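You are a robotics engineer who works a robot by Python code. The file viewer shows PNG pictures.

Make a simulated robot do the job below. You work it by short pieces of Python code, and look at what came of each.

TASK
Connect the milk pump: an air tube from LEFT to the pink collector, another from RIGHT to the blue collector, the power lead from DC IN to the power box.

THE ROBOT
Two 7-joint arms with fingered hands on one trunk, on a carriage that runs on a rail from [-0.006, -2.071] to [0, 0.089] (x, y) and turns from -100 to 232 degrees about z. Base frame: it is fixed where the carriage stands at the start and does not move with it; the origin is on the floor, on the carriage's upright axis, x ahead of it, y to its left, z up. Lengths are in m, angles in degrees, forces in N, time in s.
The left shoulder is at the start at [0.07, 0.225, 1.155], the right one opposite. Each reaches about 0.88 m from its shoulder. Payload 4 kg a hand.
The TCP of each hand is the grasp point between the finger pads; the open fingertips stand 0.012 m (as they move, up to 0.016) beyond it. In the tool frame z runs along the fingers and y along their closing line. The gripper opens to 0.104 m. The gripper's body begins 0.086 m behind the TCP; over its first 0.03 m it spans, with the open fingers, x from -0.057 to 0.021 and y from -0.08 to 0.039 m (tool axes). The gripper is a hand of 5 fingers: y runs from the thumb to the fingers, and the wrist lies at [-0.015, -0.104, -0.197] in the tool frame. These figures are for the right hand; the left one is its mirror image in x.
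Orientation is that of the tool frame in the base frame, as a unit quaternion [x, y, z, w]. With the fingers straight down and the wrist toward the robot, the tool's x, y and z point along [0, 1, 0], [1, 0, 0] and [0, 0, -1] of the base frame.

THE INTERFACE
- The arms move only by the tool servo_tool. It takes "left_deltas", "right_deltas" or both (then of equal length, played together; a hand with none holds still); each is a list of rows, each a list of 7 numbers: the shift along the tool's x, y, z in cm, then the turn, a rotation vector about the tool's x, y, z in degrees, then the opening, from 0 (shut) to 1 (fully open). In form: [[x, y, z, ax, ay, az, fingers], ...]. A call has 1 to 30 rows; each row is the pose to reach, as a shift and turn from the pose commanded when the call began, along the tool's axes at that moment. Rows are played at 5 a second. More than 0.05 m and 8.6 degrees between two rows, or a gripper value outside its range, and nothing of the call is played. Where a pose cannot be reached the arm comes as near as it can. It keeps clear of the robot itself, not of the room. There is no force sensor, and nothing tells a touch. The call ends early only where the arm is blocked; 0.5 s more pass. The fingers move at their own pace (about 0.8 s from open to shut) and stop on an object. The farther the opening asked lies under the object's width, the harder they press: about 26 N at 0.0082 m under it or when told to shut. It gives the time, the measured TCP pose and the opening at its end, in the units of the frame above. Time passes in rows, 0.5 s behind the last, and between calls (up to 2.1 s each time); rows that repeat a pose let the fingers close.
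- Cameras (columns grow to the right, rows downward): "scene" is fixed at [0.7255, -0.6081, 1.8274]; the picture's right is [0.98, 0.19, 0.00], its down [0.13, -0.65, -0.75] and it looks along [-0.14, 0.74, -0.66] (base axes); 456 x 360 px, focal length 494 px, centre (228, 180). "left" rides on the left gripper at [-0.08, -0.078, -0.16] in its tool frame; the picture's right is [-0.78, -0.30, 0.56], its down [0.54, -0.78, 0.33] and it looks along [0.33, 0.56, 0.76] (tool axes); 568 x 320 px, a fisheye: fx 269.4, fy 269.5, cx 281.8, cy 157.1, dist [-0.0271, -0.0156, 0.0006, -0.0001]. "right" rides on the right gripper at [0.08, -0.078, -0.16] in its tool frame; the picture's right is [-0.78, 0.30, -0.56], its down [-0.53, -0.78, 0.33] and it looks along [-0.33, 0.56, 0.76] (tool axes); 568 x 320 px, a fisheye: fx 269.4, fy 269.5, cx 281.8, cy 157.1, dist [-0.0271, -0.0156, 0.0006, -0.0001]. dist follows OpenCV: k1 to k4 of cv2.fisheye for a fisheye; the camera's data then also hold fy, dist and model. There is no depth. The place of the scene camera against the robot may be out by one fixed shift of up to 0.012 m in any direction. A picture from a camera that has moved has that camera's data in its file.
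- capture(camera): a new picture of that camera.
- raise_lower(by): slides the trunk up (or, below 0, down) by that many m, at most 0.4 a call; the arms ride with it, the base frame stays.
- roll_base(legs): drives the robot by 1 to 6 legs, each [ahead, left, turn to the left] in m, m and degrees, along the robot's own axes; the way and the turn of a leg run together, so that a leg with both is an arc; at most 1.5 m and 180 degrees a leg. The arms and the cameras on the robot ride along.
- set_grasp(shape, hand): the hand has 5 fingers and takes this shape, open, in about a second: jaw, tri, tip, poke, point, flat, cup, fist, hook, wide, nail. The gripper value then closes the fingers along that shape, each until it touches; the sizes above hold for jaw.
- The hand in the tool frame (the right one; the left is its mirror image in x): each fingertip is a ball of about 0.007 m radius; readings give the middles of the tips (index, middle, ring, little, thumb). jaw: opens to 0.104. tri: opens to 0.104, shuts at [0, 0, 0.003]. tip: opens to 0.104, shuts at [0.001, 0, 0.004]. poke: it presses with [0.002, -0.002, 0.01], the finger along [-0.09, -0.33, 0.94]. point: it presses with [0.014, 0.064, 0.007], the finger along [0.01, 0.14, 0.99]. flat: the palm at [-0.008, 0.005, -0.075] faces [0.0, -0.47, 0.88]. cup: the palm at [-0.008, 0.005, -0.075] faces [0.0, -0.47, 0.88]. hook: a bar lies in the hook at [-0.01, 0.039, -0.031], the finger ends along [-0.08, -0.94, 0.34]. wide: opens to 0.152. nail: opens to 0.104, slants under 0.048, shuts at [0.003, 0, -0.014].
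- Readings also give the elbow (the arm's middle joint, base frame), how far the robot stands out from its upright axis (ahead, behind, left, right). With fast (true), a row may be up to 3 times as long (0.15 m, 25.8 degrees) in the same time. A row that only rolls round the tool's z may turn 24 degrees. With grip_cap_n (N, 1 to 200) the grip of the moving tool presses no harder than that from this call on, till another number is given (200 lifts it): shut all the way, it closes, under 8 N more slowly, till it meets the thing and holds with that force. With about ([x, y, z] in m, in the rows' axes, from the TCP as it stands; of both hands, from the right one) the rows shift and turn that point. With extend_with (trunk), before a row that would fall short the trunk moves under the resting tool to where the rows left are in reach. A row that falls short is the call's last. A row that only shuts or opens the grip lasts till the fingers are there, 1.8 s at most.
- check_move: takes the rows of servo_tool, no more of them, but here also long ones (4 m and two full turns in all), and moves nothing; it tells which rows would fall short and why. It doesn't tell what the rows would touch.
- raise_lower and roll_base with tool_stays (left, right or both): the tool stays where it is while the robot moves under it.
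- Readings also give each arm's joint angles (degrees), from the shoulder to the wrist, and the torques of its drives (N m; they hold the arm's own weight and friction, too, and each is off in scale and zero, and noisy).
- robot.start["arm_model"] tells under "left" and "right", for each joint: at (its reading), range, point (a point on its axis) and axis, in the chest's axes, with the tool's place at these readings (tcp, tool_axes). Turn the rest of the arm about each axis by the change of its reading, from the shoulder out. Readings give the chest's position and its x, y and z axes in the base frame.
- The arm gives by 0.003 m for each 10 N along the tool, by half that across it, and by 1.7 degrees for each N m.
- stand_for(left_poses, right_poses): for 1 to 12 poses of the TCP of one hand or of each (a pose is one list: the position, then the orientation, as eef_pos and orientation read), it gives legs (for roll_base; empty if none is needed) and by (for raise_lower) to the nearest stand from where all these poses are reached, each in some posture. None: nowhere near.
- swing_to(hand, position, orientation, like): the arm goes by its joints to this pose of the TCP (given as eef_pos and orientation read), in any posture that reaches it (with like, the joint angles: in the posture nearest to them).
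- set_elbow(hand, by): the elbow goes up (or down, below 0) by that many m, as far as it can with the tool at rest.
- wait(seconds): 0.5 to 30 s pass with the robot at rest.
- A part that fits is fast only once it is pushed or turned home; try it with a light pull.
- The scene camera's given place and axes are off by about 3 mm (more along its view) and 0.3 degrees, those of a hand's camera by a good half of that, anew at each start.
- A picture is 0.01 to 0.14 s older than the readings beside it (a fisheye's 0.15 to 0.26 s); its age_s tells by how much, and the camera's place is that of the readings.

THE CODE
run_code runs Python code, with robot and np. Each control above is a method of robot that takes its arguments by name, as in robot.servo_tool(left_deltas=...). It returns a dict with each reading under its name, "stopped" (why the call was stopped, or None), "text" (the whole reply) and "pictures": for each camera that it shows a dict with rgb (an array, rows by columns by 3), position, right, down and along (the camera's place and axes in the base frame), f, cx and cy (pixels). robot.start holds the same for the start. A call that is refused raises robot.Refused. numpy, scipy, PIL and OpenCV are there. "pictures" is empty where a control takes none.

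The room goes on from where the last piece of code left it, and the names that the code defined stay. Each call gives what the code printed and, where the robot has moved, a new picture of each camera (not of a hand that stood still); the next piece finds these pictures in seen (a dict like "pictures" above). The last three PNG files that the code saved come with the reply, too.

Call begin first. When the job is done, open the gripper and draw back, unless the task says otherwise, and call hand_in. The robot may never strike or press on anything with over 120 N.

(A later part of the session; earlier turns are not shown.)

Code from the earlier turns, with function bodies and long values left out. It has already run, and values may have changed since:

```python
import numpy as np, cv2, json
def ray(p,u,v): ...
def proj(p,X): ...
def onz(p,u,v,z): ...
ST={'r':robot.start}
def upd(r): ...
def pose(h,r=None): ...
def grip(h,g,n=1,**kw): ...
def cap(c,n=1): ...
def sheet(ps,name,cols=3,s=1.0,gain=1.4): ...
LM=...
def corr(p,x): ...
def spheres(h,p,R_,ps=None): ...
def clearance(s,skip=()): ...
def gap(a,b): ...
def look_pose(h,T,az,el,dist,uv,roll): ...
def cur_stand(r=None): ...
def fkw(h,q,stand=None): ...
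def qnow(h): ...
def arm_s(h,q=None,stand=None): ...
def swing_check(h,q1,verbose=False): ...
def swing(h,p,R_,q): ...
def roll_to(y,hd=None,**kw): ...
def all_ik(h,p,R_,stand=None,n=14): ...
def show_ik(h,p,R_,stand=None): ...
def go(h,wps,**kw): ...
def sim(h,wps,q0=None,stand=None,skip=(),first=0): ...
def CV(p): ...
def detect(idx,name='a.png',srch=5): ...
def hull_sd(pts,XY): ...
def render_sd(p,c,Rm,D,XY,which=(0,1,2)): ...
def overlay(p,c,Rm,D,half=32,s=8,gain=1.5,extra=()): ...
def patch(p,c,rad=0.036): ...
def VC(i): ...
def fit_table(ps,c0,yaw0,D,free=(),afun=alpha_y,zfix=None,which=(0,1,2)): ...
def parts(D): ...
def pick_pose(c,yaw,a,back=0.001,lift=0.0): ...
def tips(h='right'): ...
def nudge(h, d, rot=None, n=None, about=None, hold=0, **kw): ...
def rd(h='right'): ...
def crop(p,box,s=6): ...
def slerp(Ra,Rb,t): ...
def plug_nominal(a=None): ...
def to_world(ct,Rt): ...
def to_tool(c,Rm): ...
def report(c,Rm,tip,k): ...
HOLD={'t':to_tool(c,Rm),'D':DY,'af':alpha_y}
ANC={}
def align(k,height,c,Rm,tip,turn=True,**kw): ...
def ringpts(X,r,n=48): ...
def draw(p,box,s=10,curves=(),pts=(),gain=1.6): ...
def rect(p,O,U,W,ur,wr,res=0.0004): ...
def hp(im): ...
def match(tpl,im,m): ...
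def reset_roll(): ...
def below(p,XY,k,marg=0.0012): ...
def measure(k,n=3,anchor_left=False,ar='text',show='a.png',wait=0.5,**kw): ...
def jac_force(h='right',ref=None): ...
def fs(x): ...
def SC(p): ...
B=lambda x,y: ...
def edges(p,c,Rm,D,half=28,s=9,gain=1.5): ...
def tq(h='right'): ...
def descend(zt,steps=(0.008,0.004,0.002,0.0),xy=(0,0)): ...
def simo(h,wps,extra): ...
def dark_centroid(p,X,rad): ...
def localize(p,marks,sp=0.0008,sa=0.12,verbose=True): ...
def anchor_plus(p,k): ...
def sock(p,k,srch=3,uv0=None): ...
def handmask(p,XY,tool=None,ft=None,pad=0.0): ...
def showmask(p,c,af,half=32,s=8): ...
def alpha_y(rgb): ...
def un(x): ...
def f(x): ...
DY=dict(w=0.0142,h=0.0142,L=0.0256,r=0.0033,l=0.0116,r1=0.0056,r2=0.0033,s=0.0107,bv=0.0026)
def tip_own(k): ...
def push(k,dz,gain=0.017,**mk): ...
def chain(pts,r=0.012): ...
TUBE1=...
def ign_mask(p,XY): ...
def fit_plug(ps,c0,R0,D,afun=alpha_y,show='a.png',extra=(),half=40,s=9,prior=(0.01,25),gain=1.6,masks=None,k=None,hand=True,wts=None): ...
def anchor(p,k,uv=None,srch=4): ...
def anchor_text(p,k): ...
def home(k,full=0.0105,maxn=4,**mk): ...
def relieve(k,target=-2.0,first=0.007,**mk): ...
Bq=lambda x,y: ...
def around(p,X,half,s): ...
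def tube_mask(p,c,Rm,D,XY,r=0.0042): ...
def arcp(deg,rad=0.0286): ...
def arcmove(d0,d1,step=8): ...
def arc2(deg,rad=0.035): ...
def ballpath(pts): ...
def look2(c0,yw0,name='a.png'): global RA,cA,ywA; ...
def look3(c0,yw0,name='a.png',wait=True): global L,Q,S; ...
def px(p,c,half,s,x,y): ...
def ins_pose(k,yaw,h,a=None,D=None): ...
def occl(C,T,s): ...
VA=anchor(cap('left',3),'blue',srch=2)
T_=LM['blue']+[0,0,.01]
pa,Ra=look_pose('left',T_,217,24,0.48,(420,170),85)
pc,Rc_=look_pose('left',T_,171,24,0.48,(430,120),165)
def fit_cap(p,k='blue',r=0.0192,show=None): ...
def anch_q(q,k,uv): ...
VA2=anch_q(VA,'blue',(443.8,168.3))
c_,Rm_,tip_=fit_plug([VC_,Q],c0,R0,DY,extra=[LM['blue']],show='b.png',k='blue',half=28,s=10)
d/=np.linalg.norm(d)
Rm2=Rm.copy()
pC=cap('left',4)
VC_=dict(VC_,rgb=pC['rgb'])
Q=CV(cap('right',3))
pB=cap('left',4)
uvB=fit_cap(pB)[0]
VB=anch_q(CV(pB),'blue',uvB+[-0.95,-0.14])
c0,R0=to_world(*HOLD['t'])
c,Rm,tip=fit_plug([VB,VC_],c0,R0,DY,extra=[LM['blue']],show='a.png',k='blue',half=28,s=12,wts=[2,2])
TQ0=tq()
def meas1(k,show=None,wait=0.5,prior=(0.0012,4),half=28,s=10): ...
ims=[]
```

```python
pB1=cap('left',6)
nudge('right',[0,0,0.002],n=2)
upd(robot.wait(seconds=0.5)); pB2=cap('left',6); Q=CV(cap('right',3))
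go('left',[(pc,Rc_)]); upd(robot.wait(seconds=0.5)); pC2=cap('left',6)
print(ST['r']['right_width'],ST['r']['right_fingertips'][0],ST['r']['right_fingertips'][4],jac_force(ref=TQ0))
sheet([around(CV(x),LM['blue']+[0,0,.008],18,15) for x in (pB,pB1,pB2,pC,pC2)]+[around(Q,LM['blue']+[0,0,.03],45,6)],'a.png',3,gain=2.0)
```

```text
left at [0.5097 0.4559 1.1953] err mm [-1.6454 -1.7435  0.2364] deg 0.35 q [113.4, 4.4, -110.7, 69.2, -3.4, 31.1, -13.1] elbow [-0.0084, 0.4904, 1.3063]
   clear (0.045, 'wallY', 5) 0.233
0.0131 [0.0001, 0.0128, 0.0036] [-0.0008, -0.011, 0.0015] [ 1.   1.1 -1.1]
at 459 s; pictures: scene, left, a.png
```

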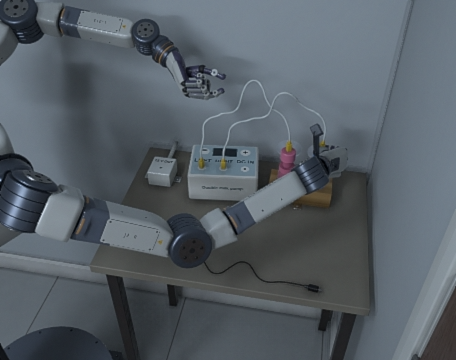

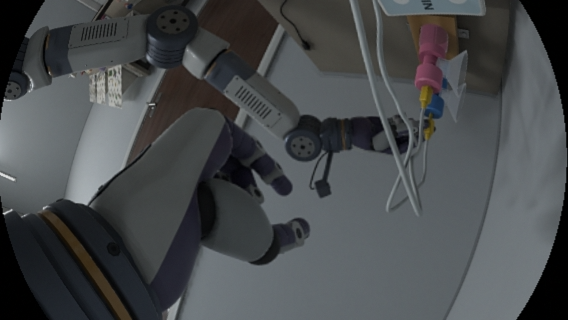

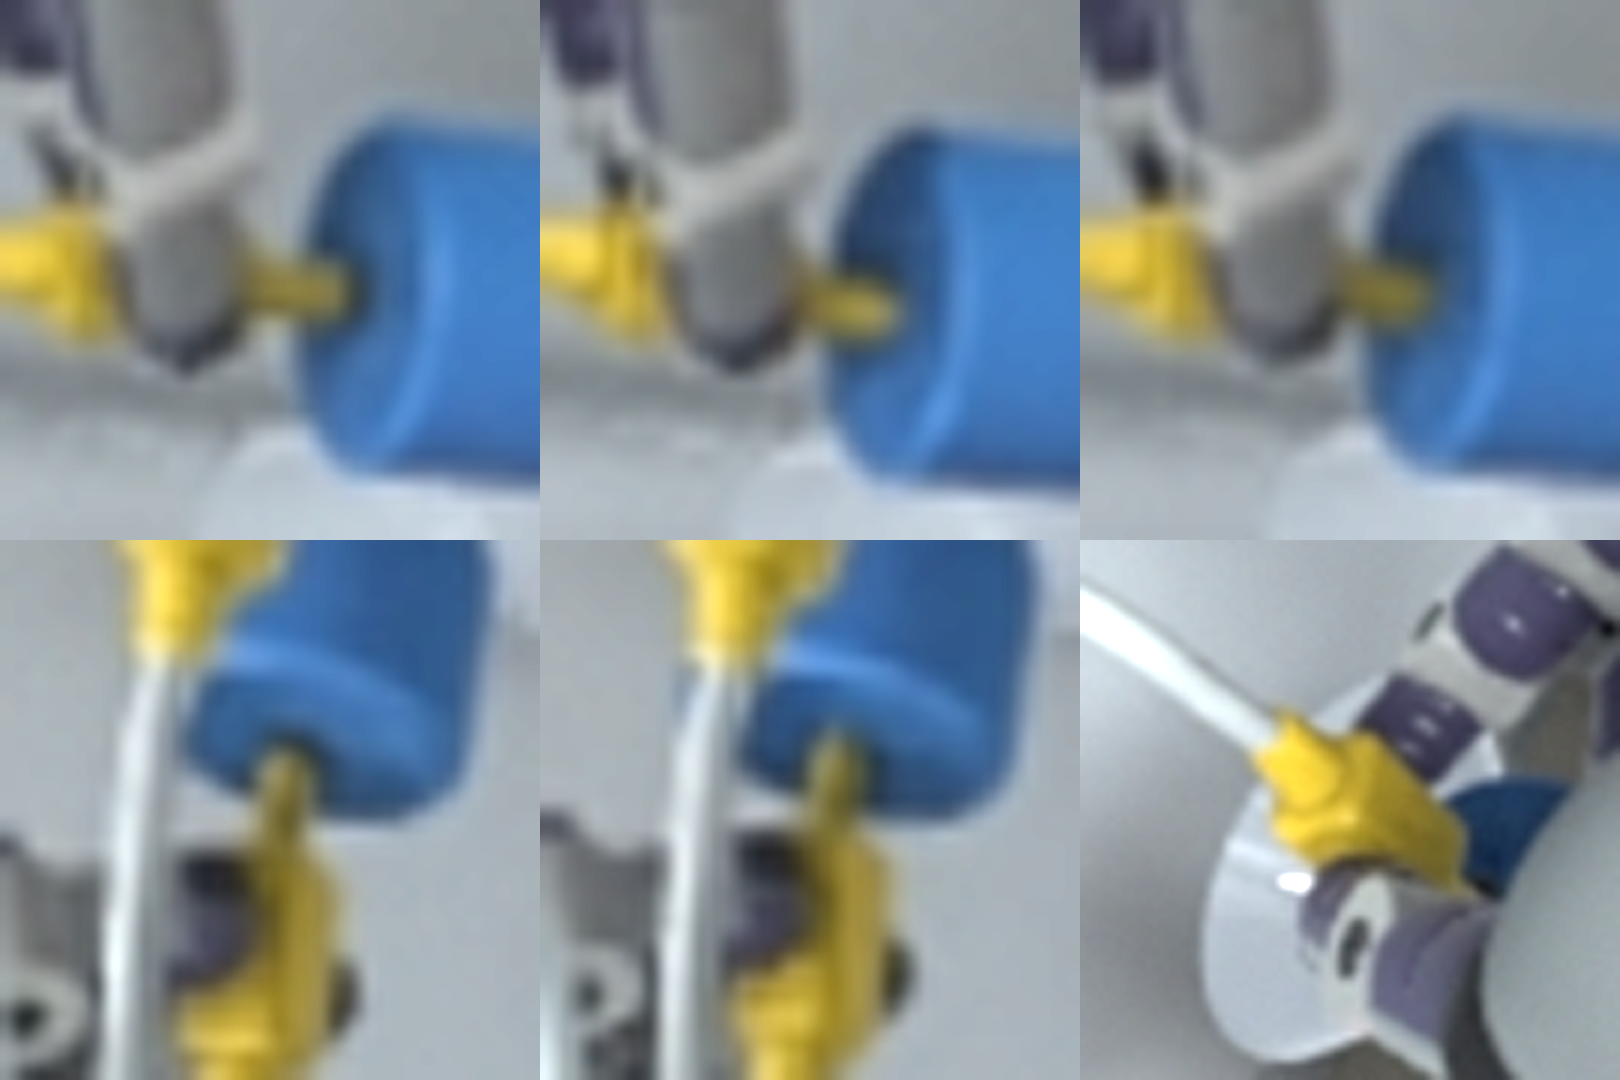

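```python
for nm,p_ in (('B',pB),('B1',pB1),('B2',pB2),('C',pC),('C2',pC2)): print(nm,fit_cap(p_),proj(CV(p_),LM['blue']))
uvC0=np.array([431.6,115.3]); offC=uvC0-fit_cap(pC)[0]; offB=np.array([-0.95,-0.14]); print(offC)
VB=anch_q(CV(pB2),'blue',fit_cap(pB2)[0]+offB); VC2=anch_q(CV(pC2),'blue',fit_cap(pC2)[0]+offC)
c,Rm,tip=fit_plug([VB,VC2],*to_world(*HOLD['t']),DY,extra=[LM['blue']],show='a.png',k='blue',half=22,s=16,wts=[2,2]); report(c,Rm,tip,'blue'); print(HOLD['cost'])
```

```text
B (array([424.6107, 171.1489]), np.float64(20.50784883642927)) [423.422  170.2427]
B1 (array([424.8724, 171.7662]), np.float64(20.449286409097713)) [423.578  170.1942]
B2 (array([425.1788, 171.024 ]), np.float64(20.56313749761904)) [423.5395 170.1681]
C (array([432.6209, 114.6939]), np.float64(18.038921875968317)) [430.4    114.8356]
C2 (array([432.1674, 113.7163]), np.float64(17.77426952636014)) [429.7496 114.226 ]
[-1.0209  0.6061]
  shift [ 1.1 -0.5  1.3]
  shift [-0.2 -2.6  0.4]
tip - socket mm [14.08 -1.94  0.03] lean x,y deg [19.7 -3.5] | in tool [0.4 5.  1.5] [-0.902  0.385  0.194]
32.844292084416765
at 459 s; pictures: a.png
```

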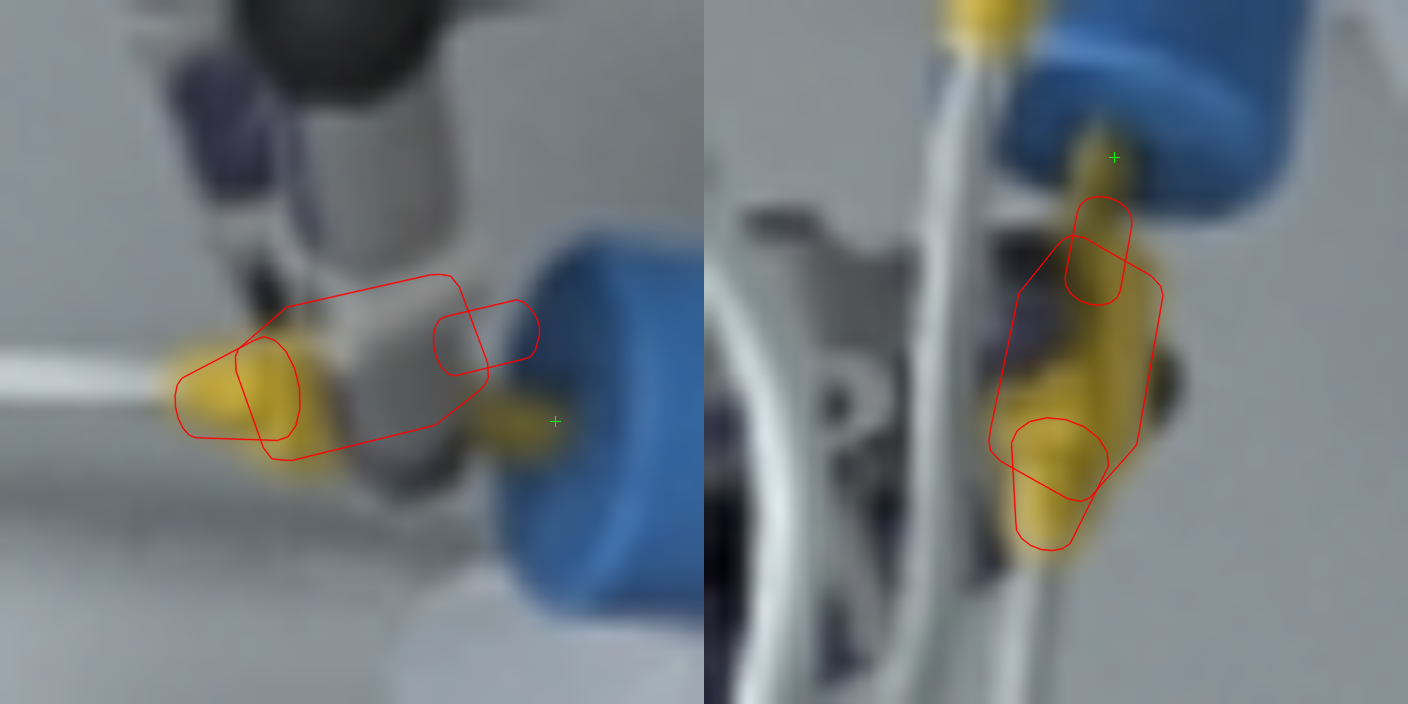

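```python
def axisview(q,k,half=20,s=18,gain=2.0,h=0.01):
    uv=proj(q,LM[k]+[0,0,h]); u0,v0=int(uv[0])-half,int(uv[1])-half
    im=np.pad(q['rgb'],((200,200),(200,200),(0,0)))[v0+200:v0+200+2*half,u0+200:u0+200+2*half].astype(np.float32)
    im=np.clip(cv2.resize(im,None,fx=s,fy=s,interpolation=cv2.INTER_CUBIC)*gain,0,255).astype(np.uint8)
    T=lambda x:((np.atleast_2d(x)-[u0,v0]+0.5)*s-0.5)
    for z in np.arange(0,0.05,0.005):
        x=T(proj(q,LM[k]+[0,0,z]))[0]; cv2.circle(im,(int(round(x[0])),int(round(x[1]))),2,(255,0,0),-1)
    cv2.polylines(im,[(T(proj(q,ringpts(LM[k],0.0042,24)))*16).astype(np.int32)],True,(0,255,0),1,cv2.LINE_AA,4)
    if k=='blue': cv2.polylines(im,[(T(proj(q,ringpts(LM[k]-[0,0,0.002],0.0195,36)))*16).astype(np.int32)],True,(255,255,0),1,cv2.LINE_AA,4)
    return im
nudge('right',[0,0,0.003],n=2); nudge('right',[0.002,0.0007,0],n=2)
upd(robot.wait(seconds=0.5)); pC3=cap('left',8); Q=CV(cap('right',3))
go('left',[(pa,Ra)]); upd(robot.wait(seconds=0.5)); pB3=cap('left',8)
print(ST['r']['right_width'],ST['r']['right_fingertips'][0],ST['r']['right_fingertips'][4],jac_force(ref=TQ0))
VB=anch_q(CV(pB3),'blue',fit_cap(pB3)[0]+offB); VC3=anch_q(CV(pC3),'blue',fit_cap(pC3)[0]+offC)
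sheet([axisview(VB,'blue'),axisview(VC3,'blue')],'a.png',2,gain=1)
```

```text
left at [0.5641 0.3781 1.1981] err mm [ 0.8897  1.9593 -0.2325] deg 0.24 q [101.2, -16.2, -86.0, 75.3, 22.6, -56.9, 31.1] elbow [0.0967, 0.4306, 1.2396]
   clear (0.145, 'wallY', 6) 0.118
0.0131 [0.0009, 0.0135, 0.004] [-0.0008, -0.011, 0.0015] [ 0.6  0.8 -0.6]
  shift [-0.3  0.1 -0.4]
  shift [-0.4 -2.8 -0. ]
at 466 s; pictures: scene, right, left, a.png
```

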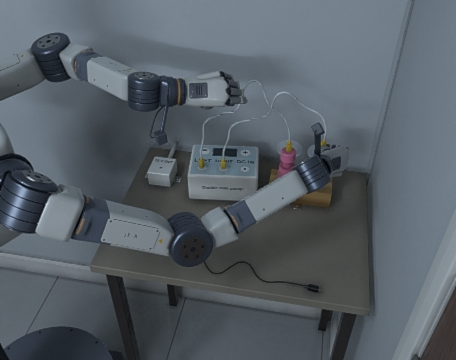

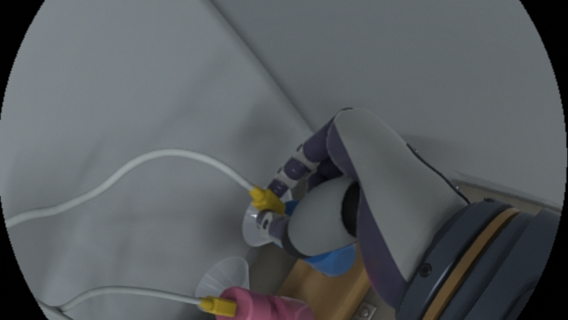

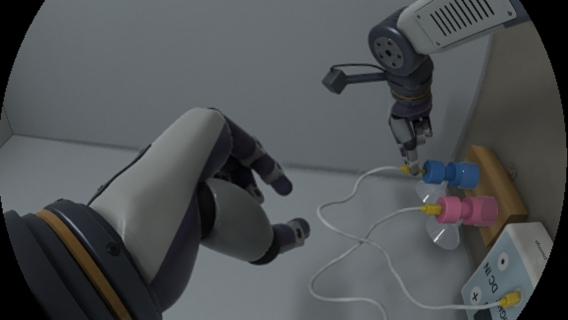

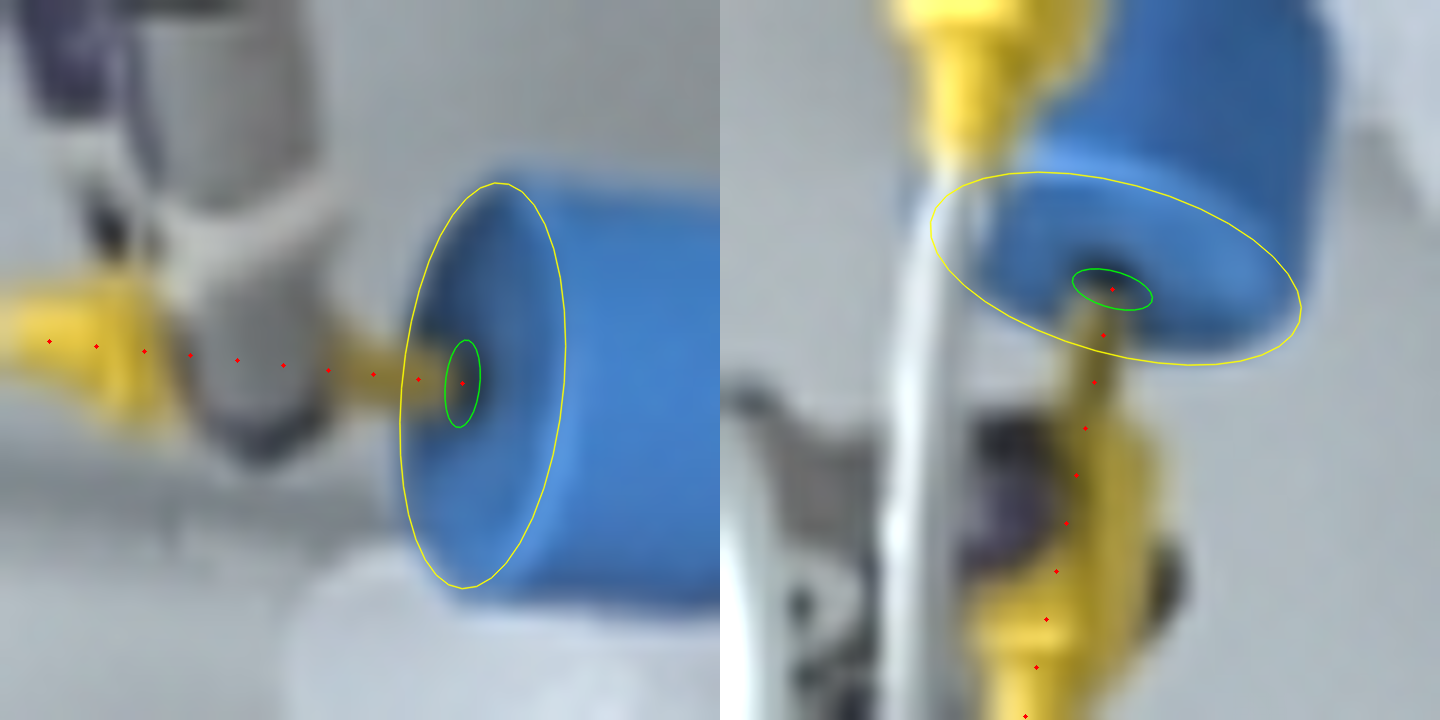

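```python
def ycent(p,uv,r=9):
    a=alpha_y(p['rgb']); u,v=int(uv[0]),int(uv[1]); w=a[v-r:v+r+1,u-2*r:u+2*r+1]; yy,xx=np.mgrid[v-r:v+r+1,u-2*r:u+2*r+1]; return np.array([(w*xx).sum(),(w*yy).sum()])/w.sum()
print(ycent(Q,(217,306),12),pose('right')[0])
TQ0=tq(); ims=[]
for i,dz in enumerate((0.0025,0.002,0.002)):
    nudge('right',[0,0,-dz],n=3); F=jac_force(ref=TQ0); upd(robot.wait(seconds=0.5))
    pl=cap('left',5); pr=cap('right',2); ims.append(axisview(dict(VB,rgb=pl['rgb']),'blue',s=14)); print('F',F,jac_force(ref=TQ0),ST['r']['right_width'],pose('right')[0],ycent(pr,(217,306),12))
sheet(ims,'a.png',3,gain=1)
```

```text
[218.7524 305.9368] [0.7834 0.4948 1.0104]
F [ 0.  -1.7  0.3] [ 0.8  0.8 -0.4] 0.0131 [0.7845 0.4935 1.0063] [216.8155 305.421 ]
F [-0.6 -0.9  0.4] [ 0.3  0.1 -0. ] 0.0131 [0.7857 0.4933 1.006 ] [214.4626 306.1089]
F [ 0.  -0.9  1.2] [0.7 0.4 0.9] 0.0132 [0.784  0.4926 1.0048] [213.0328 305.6555]
at 470 s; pictures: scene, right, a.png
```

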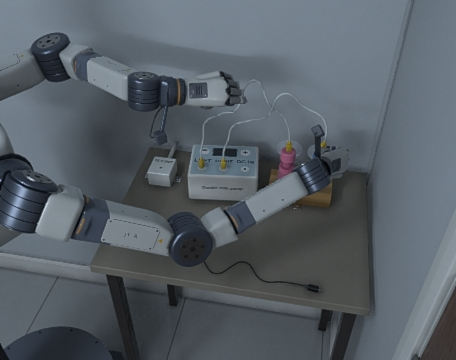

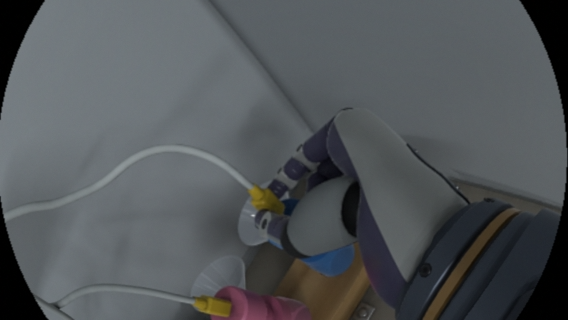

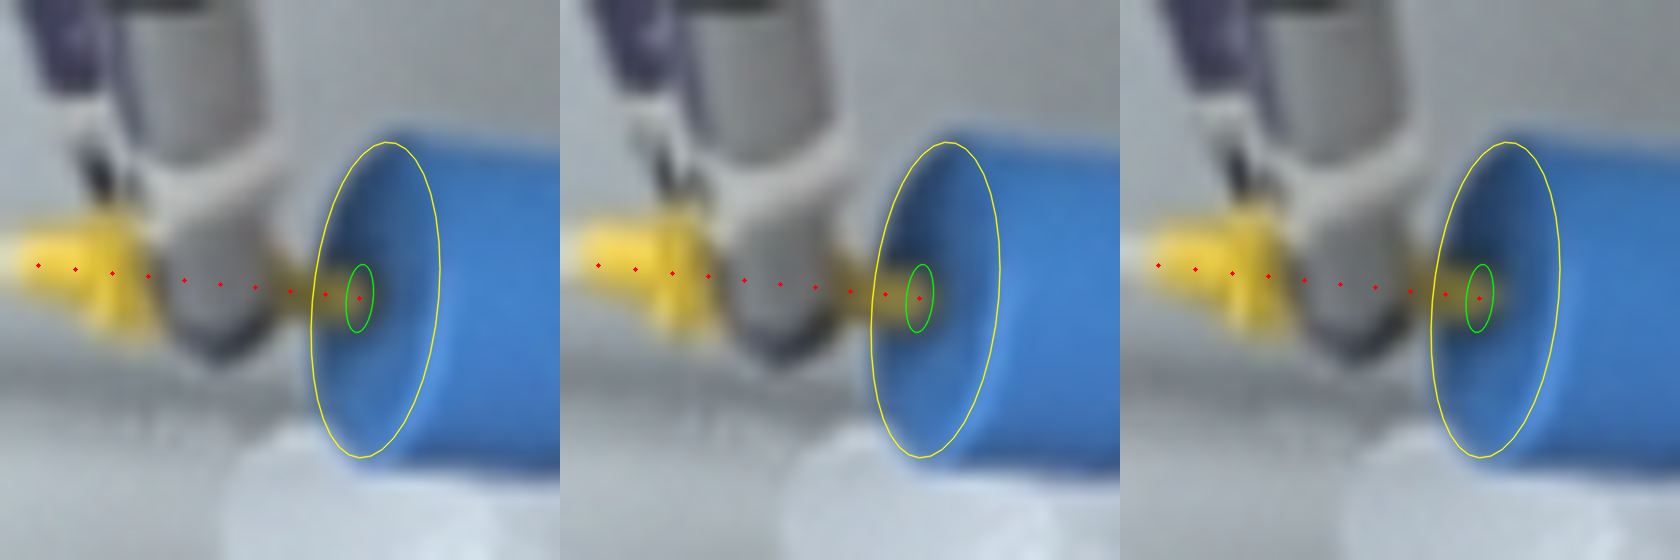

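```python
ims=[]
for i,dz in enumerate((0.003,0.003)):
    nudge('right',[0,0,-dz],n=3); F=jac_force(ref=TQ0); upd(robot.wait(seconds=0.5))
    pl=cap('left',5); pr=cap('right',2); ims.append(axisview(dict(VB,rgb=pl['rgb']),'blue',s=14)); print('F',F,jac_force(ref=TQ0),ST['r']['right_width'],pose('right')[0],ycent(pr,(212,306),12))
    if F[2]>6: break
sheet(ims,'a.png',2,gain=1)
```

```text
F [ 1.3 -0.4  3.8] [1.  0.2 3.3] 0.0126 [0.7837 0.4917 1.0022] [210.7962 304.2823]
F [1.  0.2 5.8] [ 1.1 -0.1  5.3] 0.0126 [0.7826 0.4927 0.9998] [209.3802 303.5769]
at 473 s; pictures: scene, right, a.png
```

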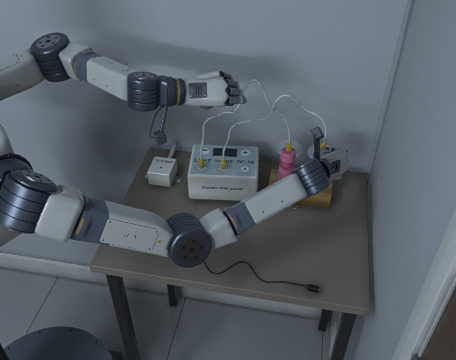

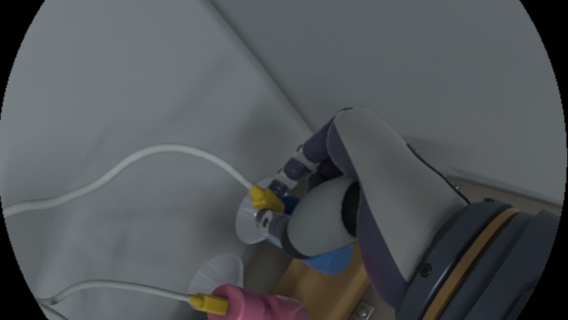

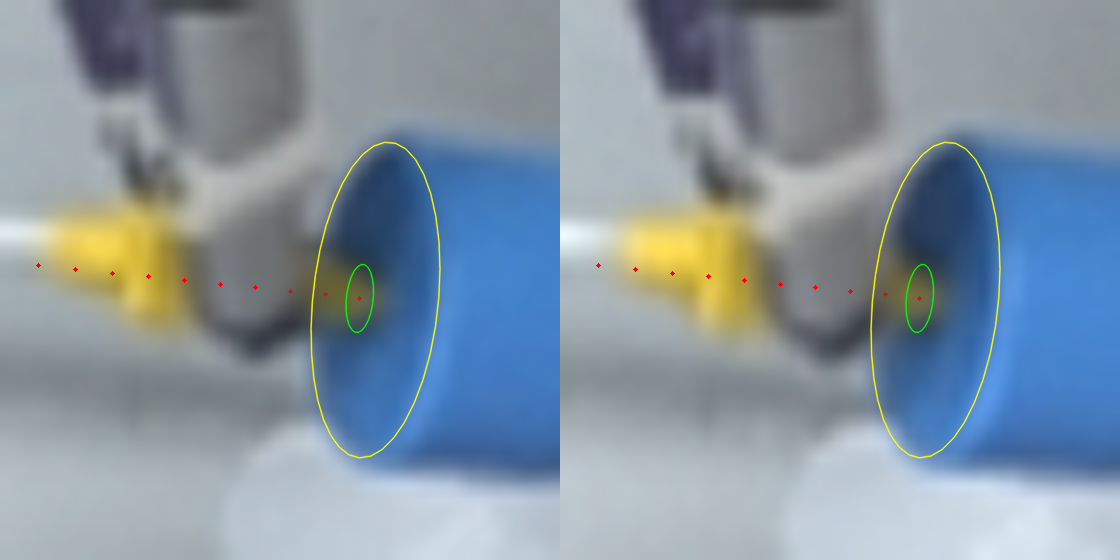

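```python
Pk=LM['pink']+[0,0,0.016]
def drift(Qref,uvref,uv,dz):
    X=onz(Qref,*uvref,Pk[2]); q=dict(Qref,position=Qref['position']+[0,0,dz]); Y=onz(q,*uv,Pk[2]); return ((X-Y)*1000).round(1)[:2]
uvref=np.array([218.75,305.94])
for uv,dz in (((216.8,305.4),-.0025),((213.03,305.66),-.0055),((210.8,304.28),-.008),((209.38,303.58),-.0103)): print(drift(Q,uvref,uv,dz))
```

```text
[-0.2  0.2]
[ 1.1 -0.2]
[ 0.5 -0.6]
[-0.1 -0.1]
at 473 s; pictures: none, as the robot has not moved
```

```python
ims=[]
nudge('right',[-0.0006,0.0014,-0.003],n=3); F=jac_force(ref=TQ0); upd(robot.wait(seconds=0.5))
pl=cap('left',5); pr=cap('right',2); ims.append(axisview(dict(VB,rgb=pl['rgb']),'blue',s=14)); print('F',F,jac_force(ref=TQ0),ST['r']['right_width'],pose('right')[0],ycent(pr,(208,304),12))
ims.append(around(CV(pr),LM['blue']+[0,0,.02],56,5))
sheet(ims,'a.png',2,gain=1)
```

```text
F [ 0.8 -1.2  8.6] [ 1.3 -1.8  8.6] 0.0125 [0.7841 0.4923 0.9991] [209.4742 303.9112]
at 474 s; pictures: scene, a.png
```

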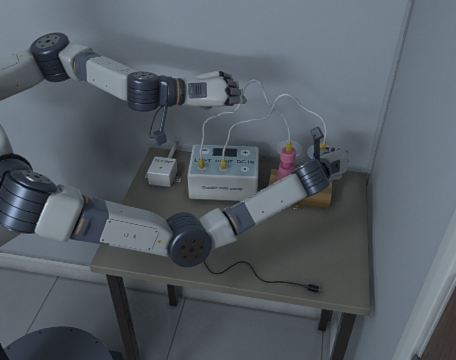

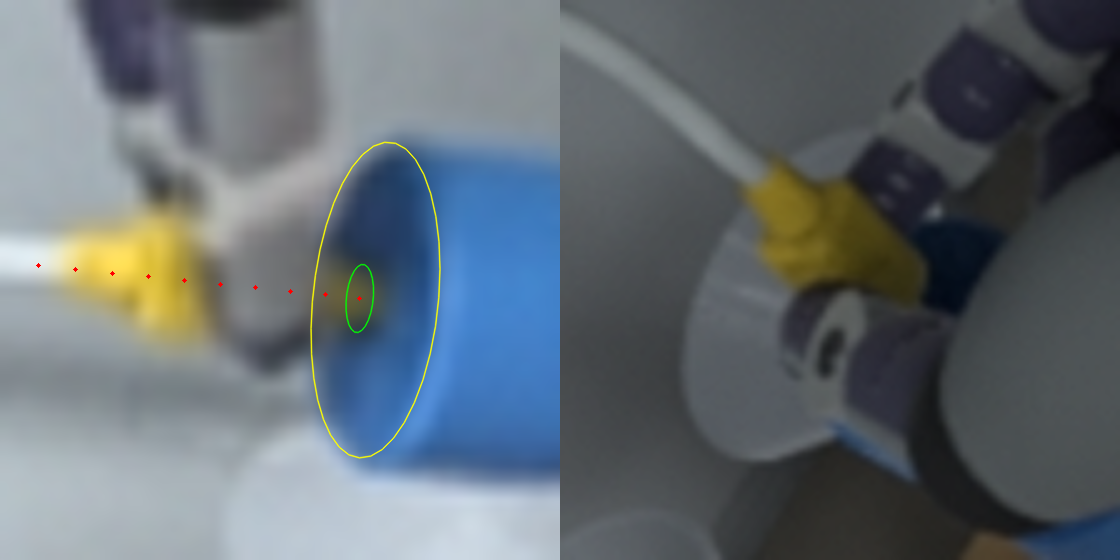

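```python
ims=[]
for i,dz in enumerate((0.003,0.0025)):
    nudge('right',[0,0,-dz],n=3); F=jac_force(ref=TQ0); upd(robot.wait(seconds=0.5))
    pl=cap('left',5); ims.append(axisview(dict(VB,rgb=pl['rgb']),'blue',s=14)); print('F',F,jac_force(ref=TQ0),ST['r']['right_width'],pose('right')[0],ST['r']['right_fingertips'][0],ST['r']['right_fingertips'][4])
    if F[2]>14: break
sheet(ims,'a.png',2,gain=1)
```

```text
F [ 0.  -3.1 11.6] [ 0.9 -1.4 11.2] 0.0134 [0.7849 0.4948 0.9994] [0.0012, 0.0112, 0.003] [0.0008, -0.0109, 0.0018]
F [ 0.3 -1.4 12. ] [ 0.7 -0.5 12. ] 0.0134 [0.7847 0.4943 0.9981] [0.0012, 0.0112, 0.003] [0.0008, -0.0109, 0.0018]
at 477 s; pictures: scene, a.png
```

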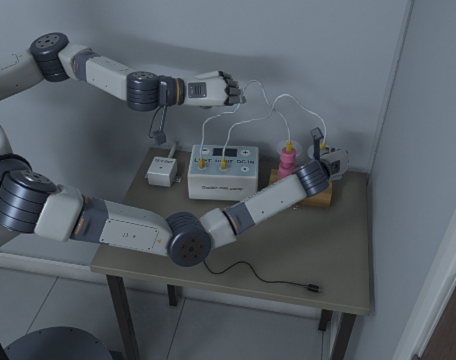

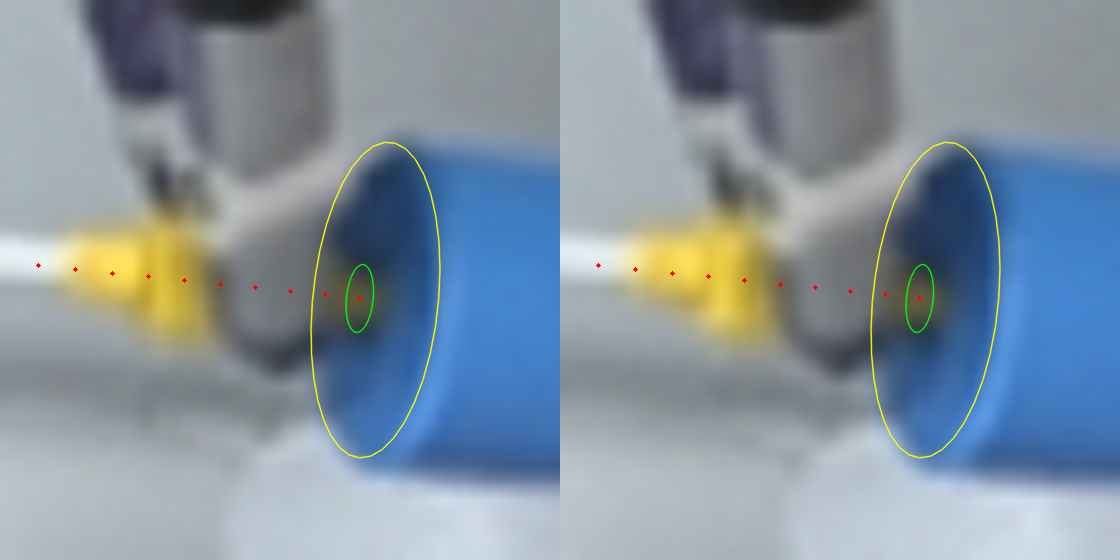

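```python
ims=[]
for i,dz in enumerate((0.002,0.002)):
    nudge('right',[0,0,-dz],n=3); F=jac_force(ref=TQ0); upd(robot.wait(seconds=0.5))
    pl=cap('left',5); ims.append(axisview(dict(VB,rgb=pl['rgb']),'blue',s=14)); print('F',F,jac_force(ref=TQ0),ST['r']['right_width'],pose('right')[0],ST['r']['right_fingertips'][0],ST['r']['right_fingertips'][4])
    if F[2]>16: break
ims.append(np.clip(around(CV(cap('right',3)),LM['blue']+[0,0,.02],56,5)*1.8,0,255).astype(np.uint8))
sheet(ims,'a.png',3,gain=1)
```

```text
F [ 1.6  1.3 13.3] [ 1.1  1.1 13.1] 0.0133 [0.7834 0.4928 0.9977] [0.0012, 0.0112, 0.003] [0.0008, -0.0109, 0.0018]
F [ 1.1 -0.3 14.2] [ 0.5 -0.3 13.7] 0.0133 [0.7849 0.4943 0.9961] [0.0012, 0.0112, 0.003] [0.0008, -0.0109, 0.0018]
at 481 s; pictures: scene, a.png
```

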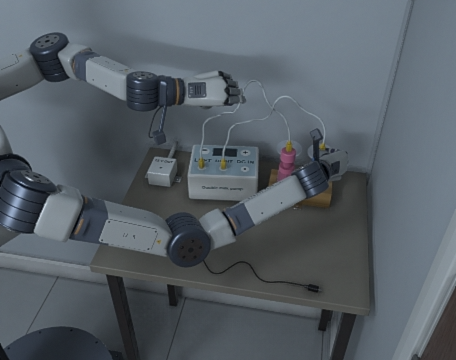

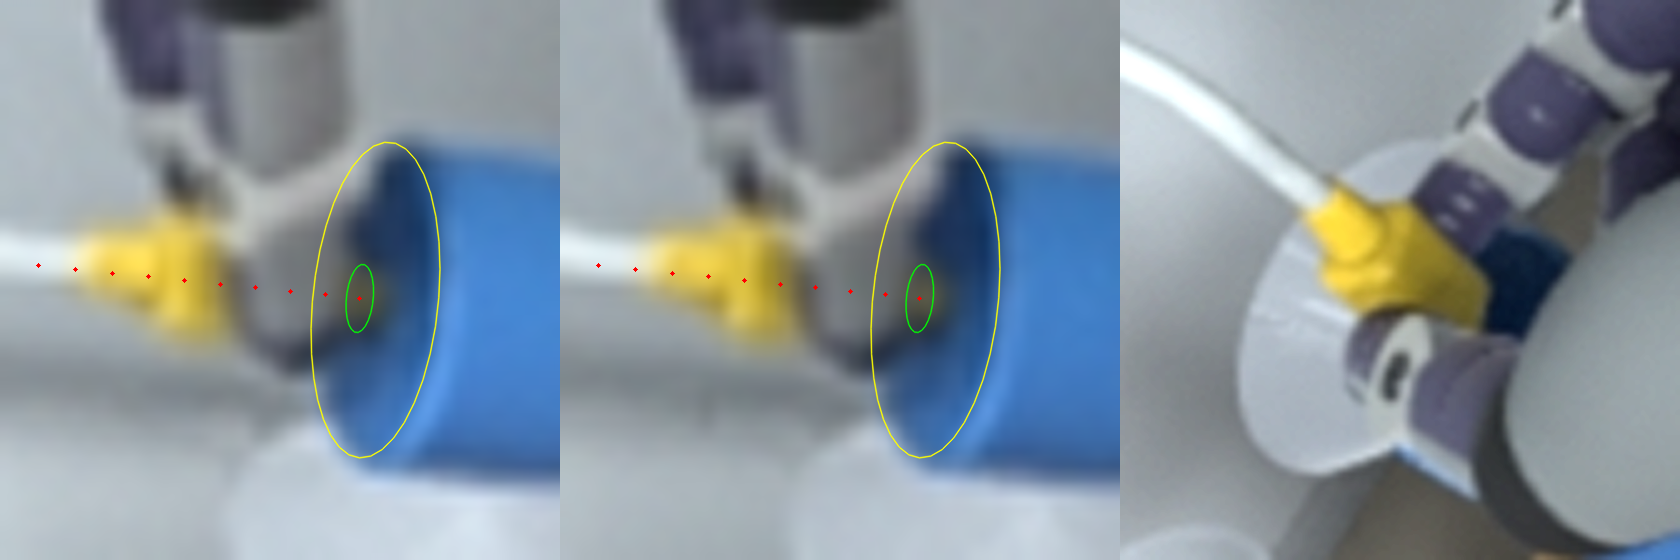

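```python
nudge('right',[0,0,-0.0025],n=3); F=jac_force(ref=TQ0); upd(robot.wait(seconds=0.5))
pl=cap('left',6); print('F',F,jac_force(ref=TQ0),ST['r']['right_width'],pose('right')[0])
VBn=dict(VB,rgb=pl['rgb'])
sheet([axisview(VBn,'blue',half=24,s=14,h=0.015),axisview(VBn,'pink',half=24,s=14,h=0.015)],'a.png',2,gain=1)
```

```text
F [ 0.5  0.8 15. ] [ 0.1 -0.  15.4] 0.0134 [0.7842 0.4928 0.9954]
at 482 s; pictures: scene, a.png
```

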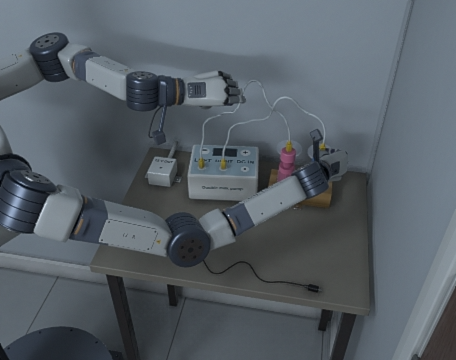

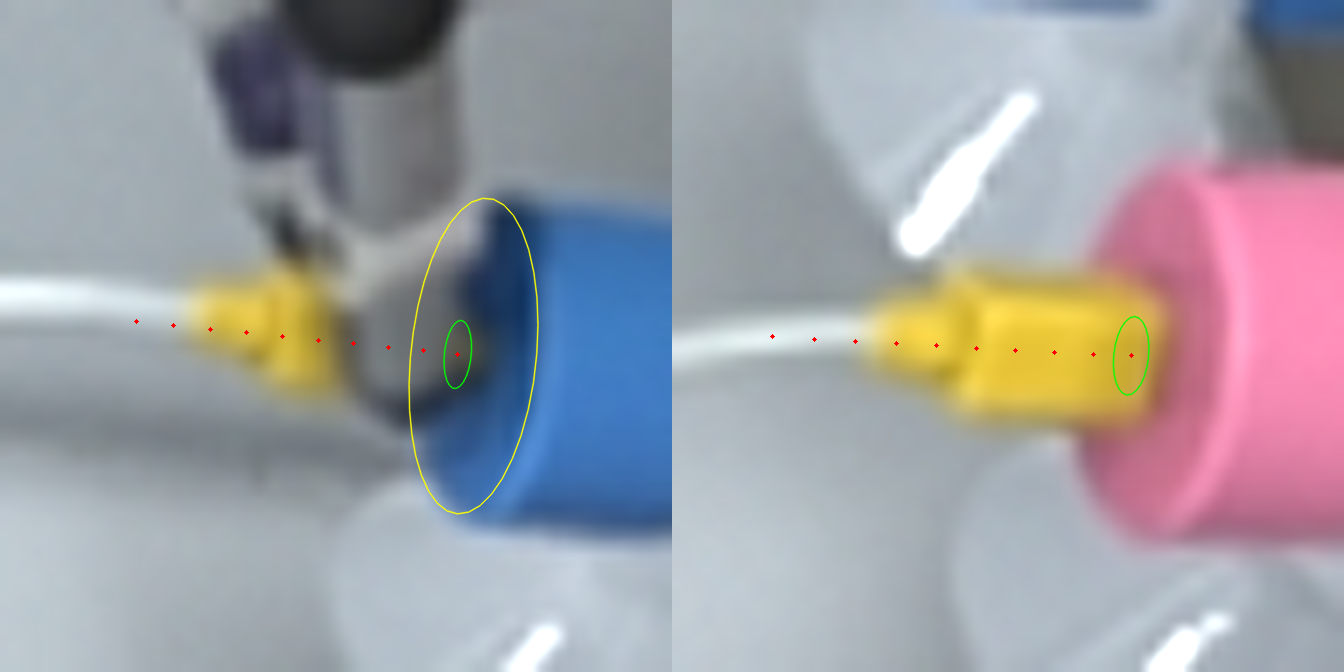

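```python
nudge('right',[0,0,0.009],n=4); print(jac_force(ref=TQ0),pose('right')[0])
pA_,RA_=look_pose('left',T_,193,8,0.46,(440,170),112); sim('left',[(pA_,RA_)]); simo('left',[(pA_,RA_)],TUBE1)
go('left',[(pA_,RA_)]); upd(robot.wait(seconds=0.5)); pA2=cap('left',8)
print(jac_force(ref=TQ0),ST['r']['right_width'])
q=CV(pA2); sheet([axisview(q,'blue',half=24,s=14,h=0.015),axisview(q,'pink',half=24,s=14,h=0.015)],'a.png',2,gain=1)
```

```text
[ 0.1 -0.6  4.2] [0.7847 0.4935 0.9948]
sim: clear (0.055, 'wallY', 6) gap 0.12 margin 10 err 0.0 q [ 84.   8. -89.  90. -18. -16.  22.]
  gap to tubes 0.057
left at [0.512  0.4215 1.1389] err mm [-0.2088  0.7855  0.3108] deg 0.4 q [86.5, 8.0, -90.4, 90.2, -19.3, -15.5, 25.9] elbow [-0.0133, 0.5227, 1.1533]
   clear (0.054, 'wallY', 6) 0.188
[-0.  -0.5  4.6] 0.0113
at 486 s; pictures: scene, left, a.png
```

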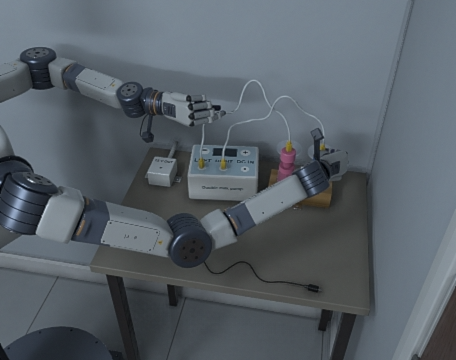

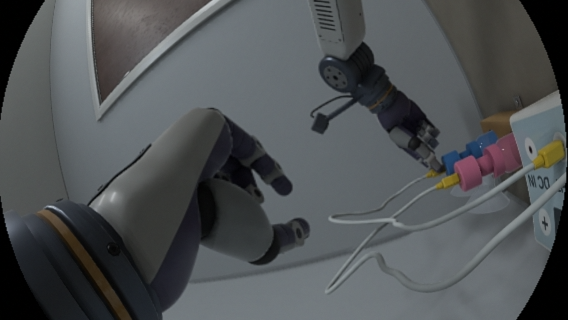

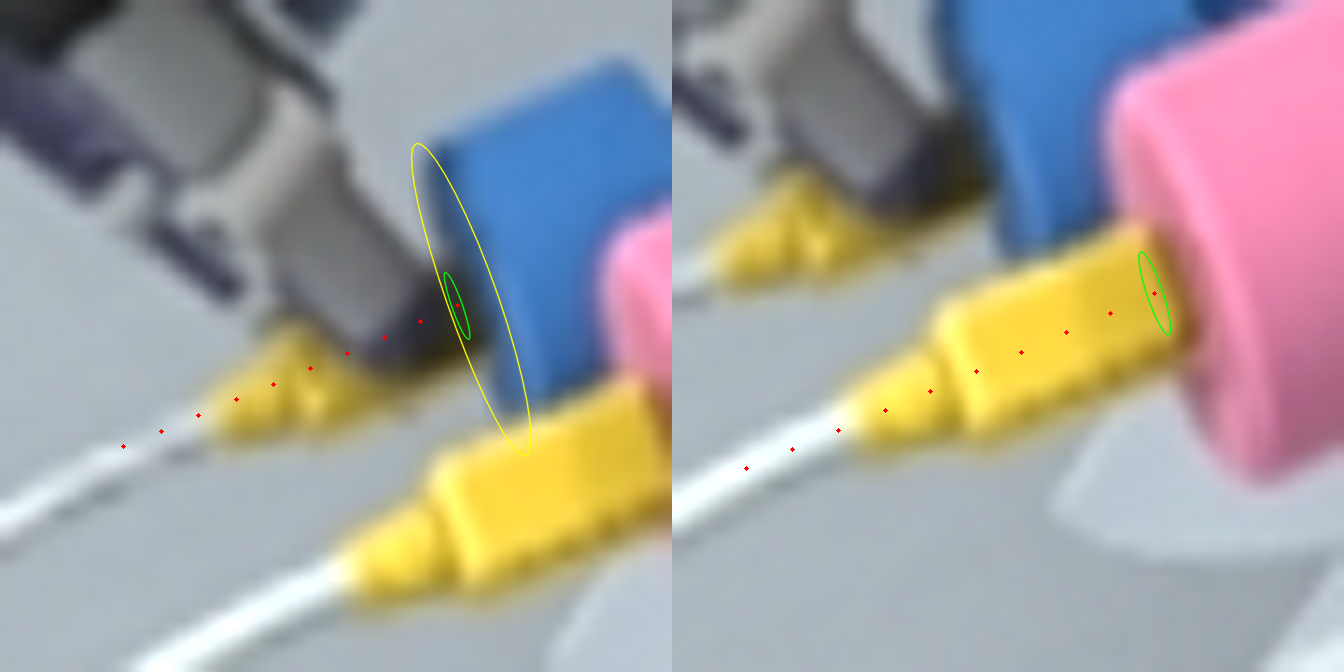

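```python
ims=[axisview(q,'blue',half=24,s=11,h=0.015)]
for dz in (0.004,0.003):
    nudge('right',[0,0,dz],n=3); F=jac_force(ref=TQ0); upd(robot.wait(seconds=0.5)); print(F,jac_force(ref=TQ0),pose('right')[0])
    ims.append(axisview(dict(q,rgb=cap('left',5)['rgb']),'blue',half=24,s=11,h=0.015))
    if F[2]<-2.5: break
sheet(ims,'a.png',3,gain=1)
```

```text
[ 1.   1.1 -1.8] [ 0.2 -0.2 -1.1] [0.7833 0.4956 0.9959]
[ 1.2 -0.4 -1.2] [ 0.5  0.4 -1.4] [0.7844 0.4955 0.9987]
at 490 s; pictures: scene, right, a.png
```

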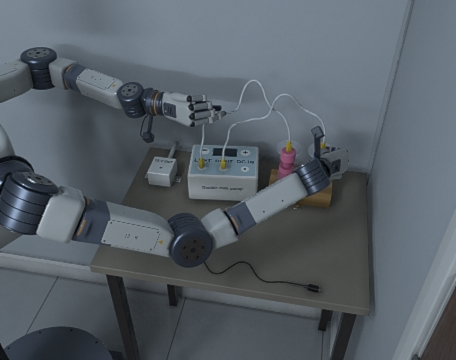

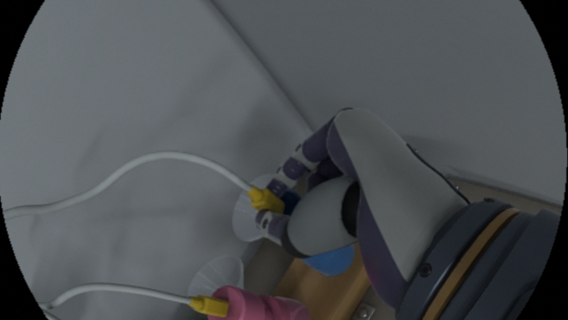

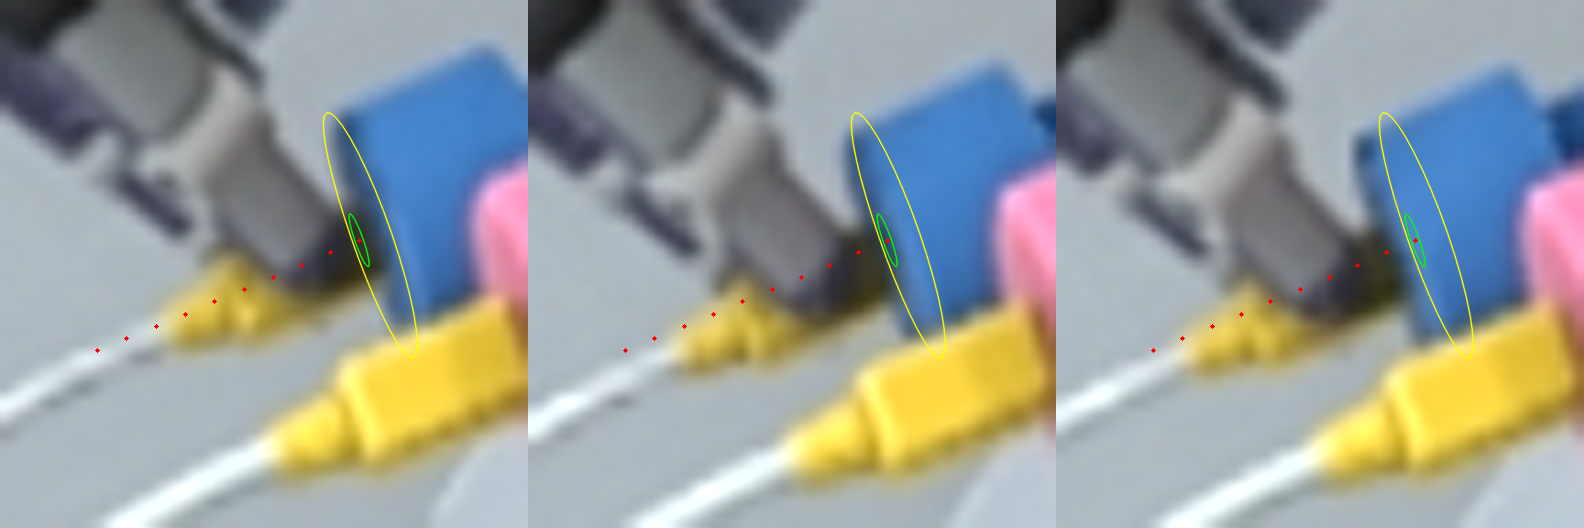

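```python
nudge('right',[0,0,-0.0062],n=4); print(jac_force(ref=TQ0),pose('right')[0]); upd(robot.wait(seconds=0.5))
ims=[axisview(dict(q,rgb=cap('left',5)['rgb']),'blue',half=24,s=11,h=0.015)]
grip('right',0.2,1); grip('right',0.32,2); upd(robot.wait(seconds=0.5))
ims.append(axisview(dict(q,rgb=cap('left',5)['rgb']),'blue',half=24,s=11,h=0.015))
nudge('right',-pose('right')[1][:,2]*0.04,n=6); upd(robot.wait(seconds=0.5))
ims.append(axisview(dict(q,rgb=cap('left',5)['rgb']),'blue',half=24,s=11,h=0.015))
sheet(ims,'a.png',3,gain=1)
```

```text
[0.8 0.4 2.7] [0.7837 0.4947 0.9935]
at 498 s; pictures: scene, right, a.png
```

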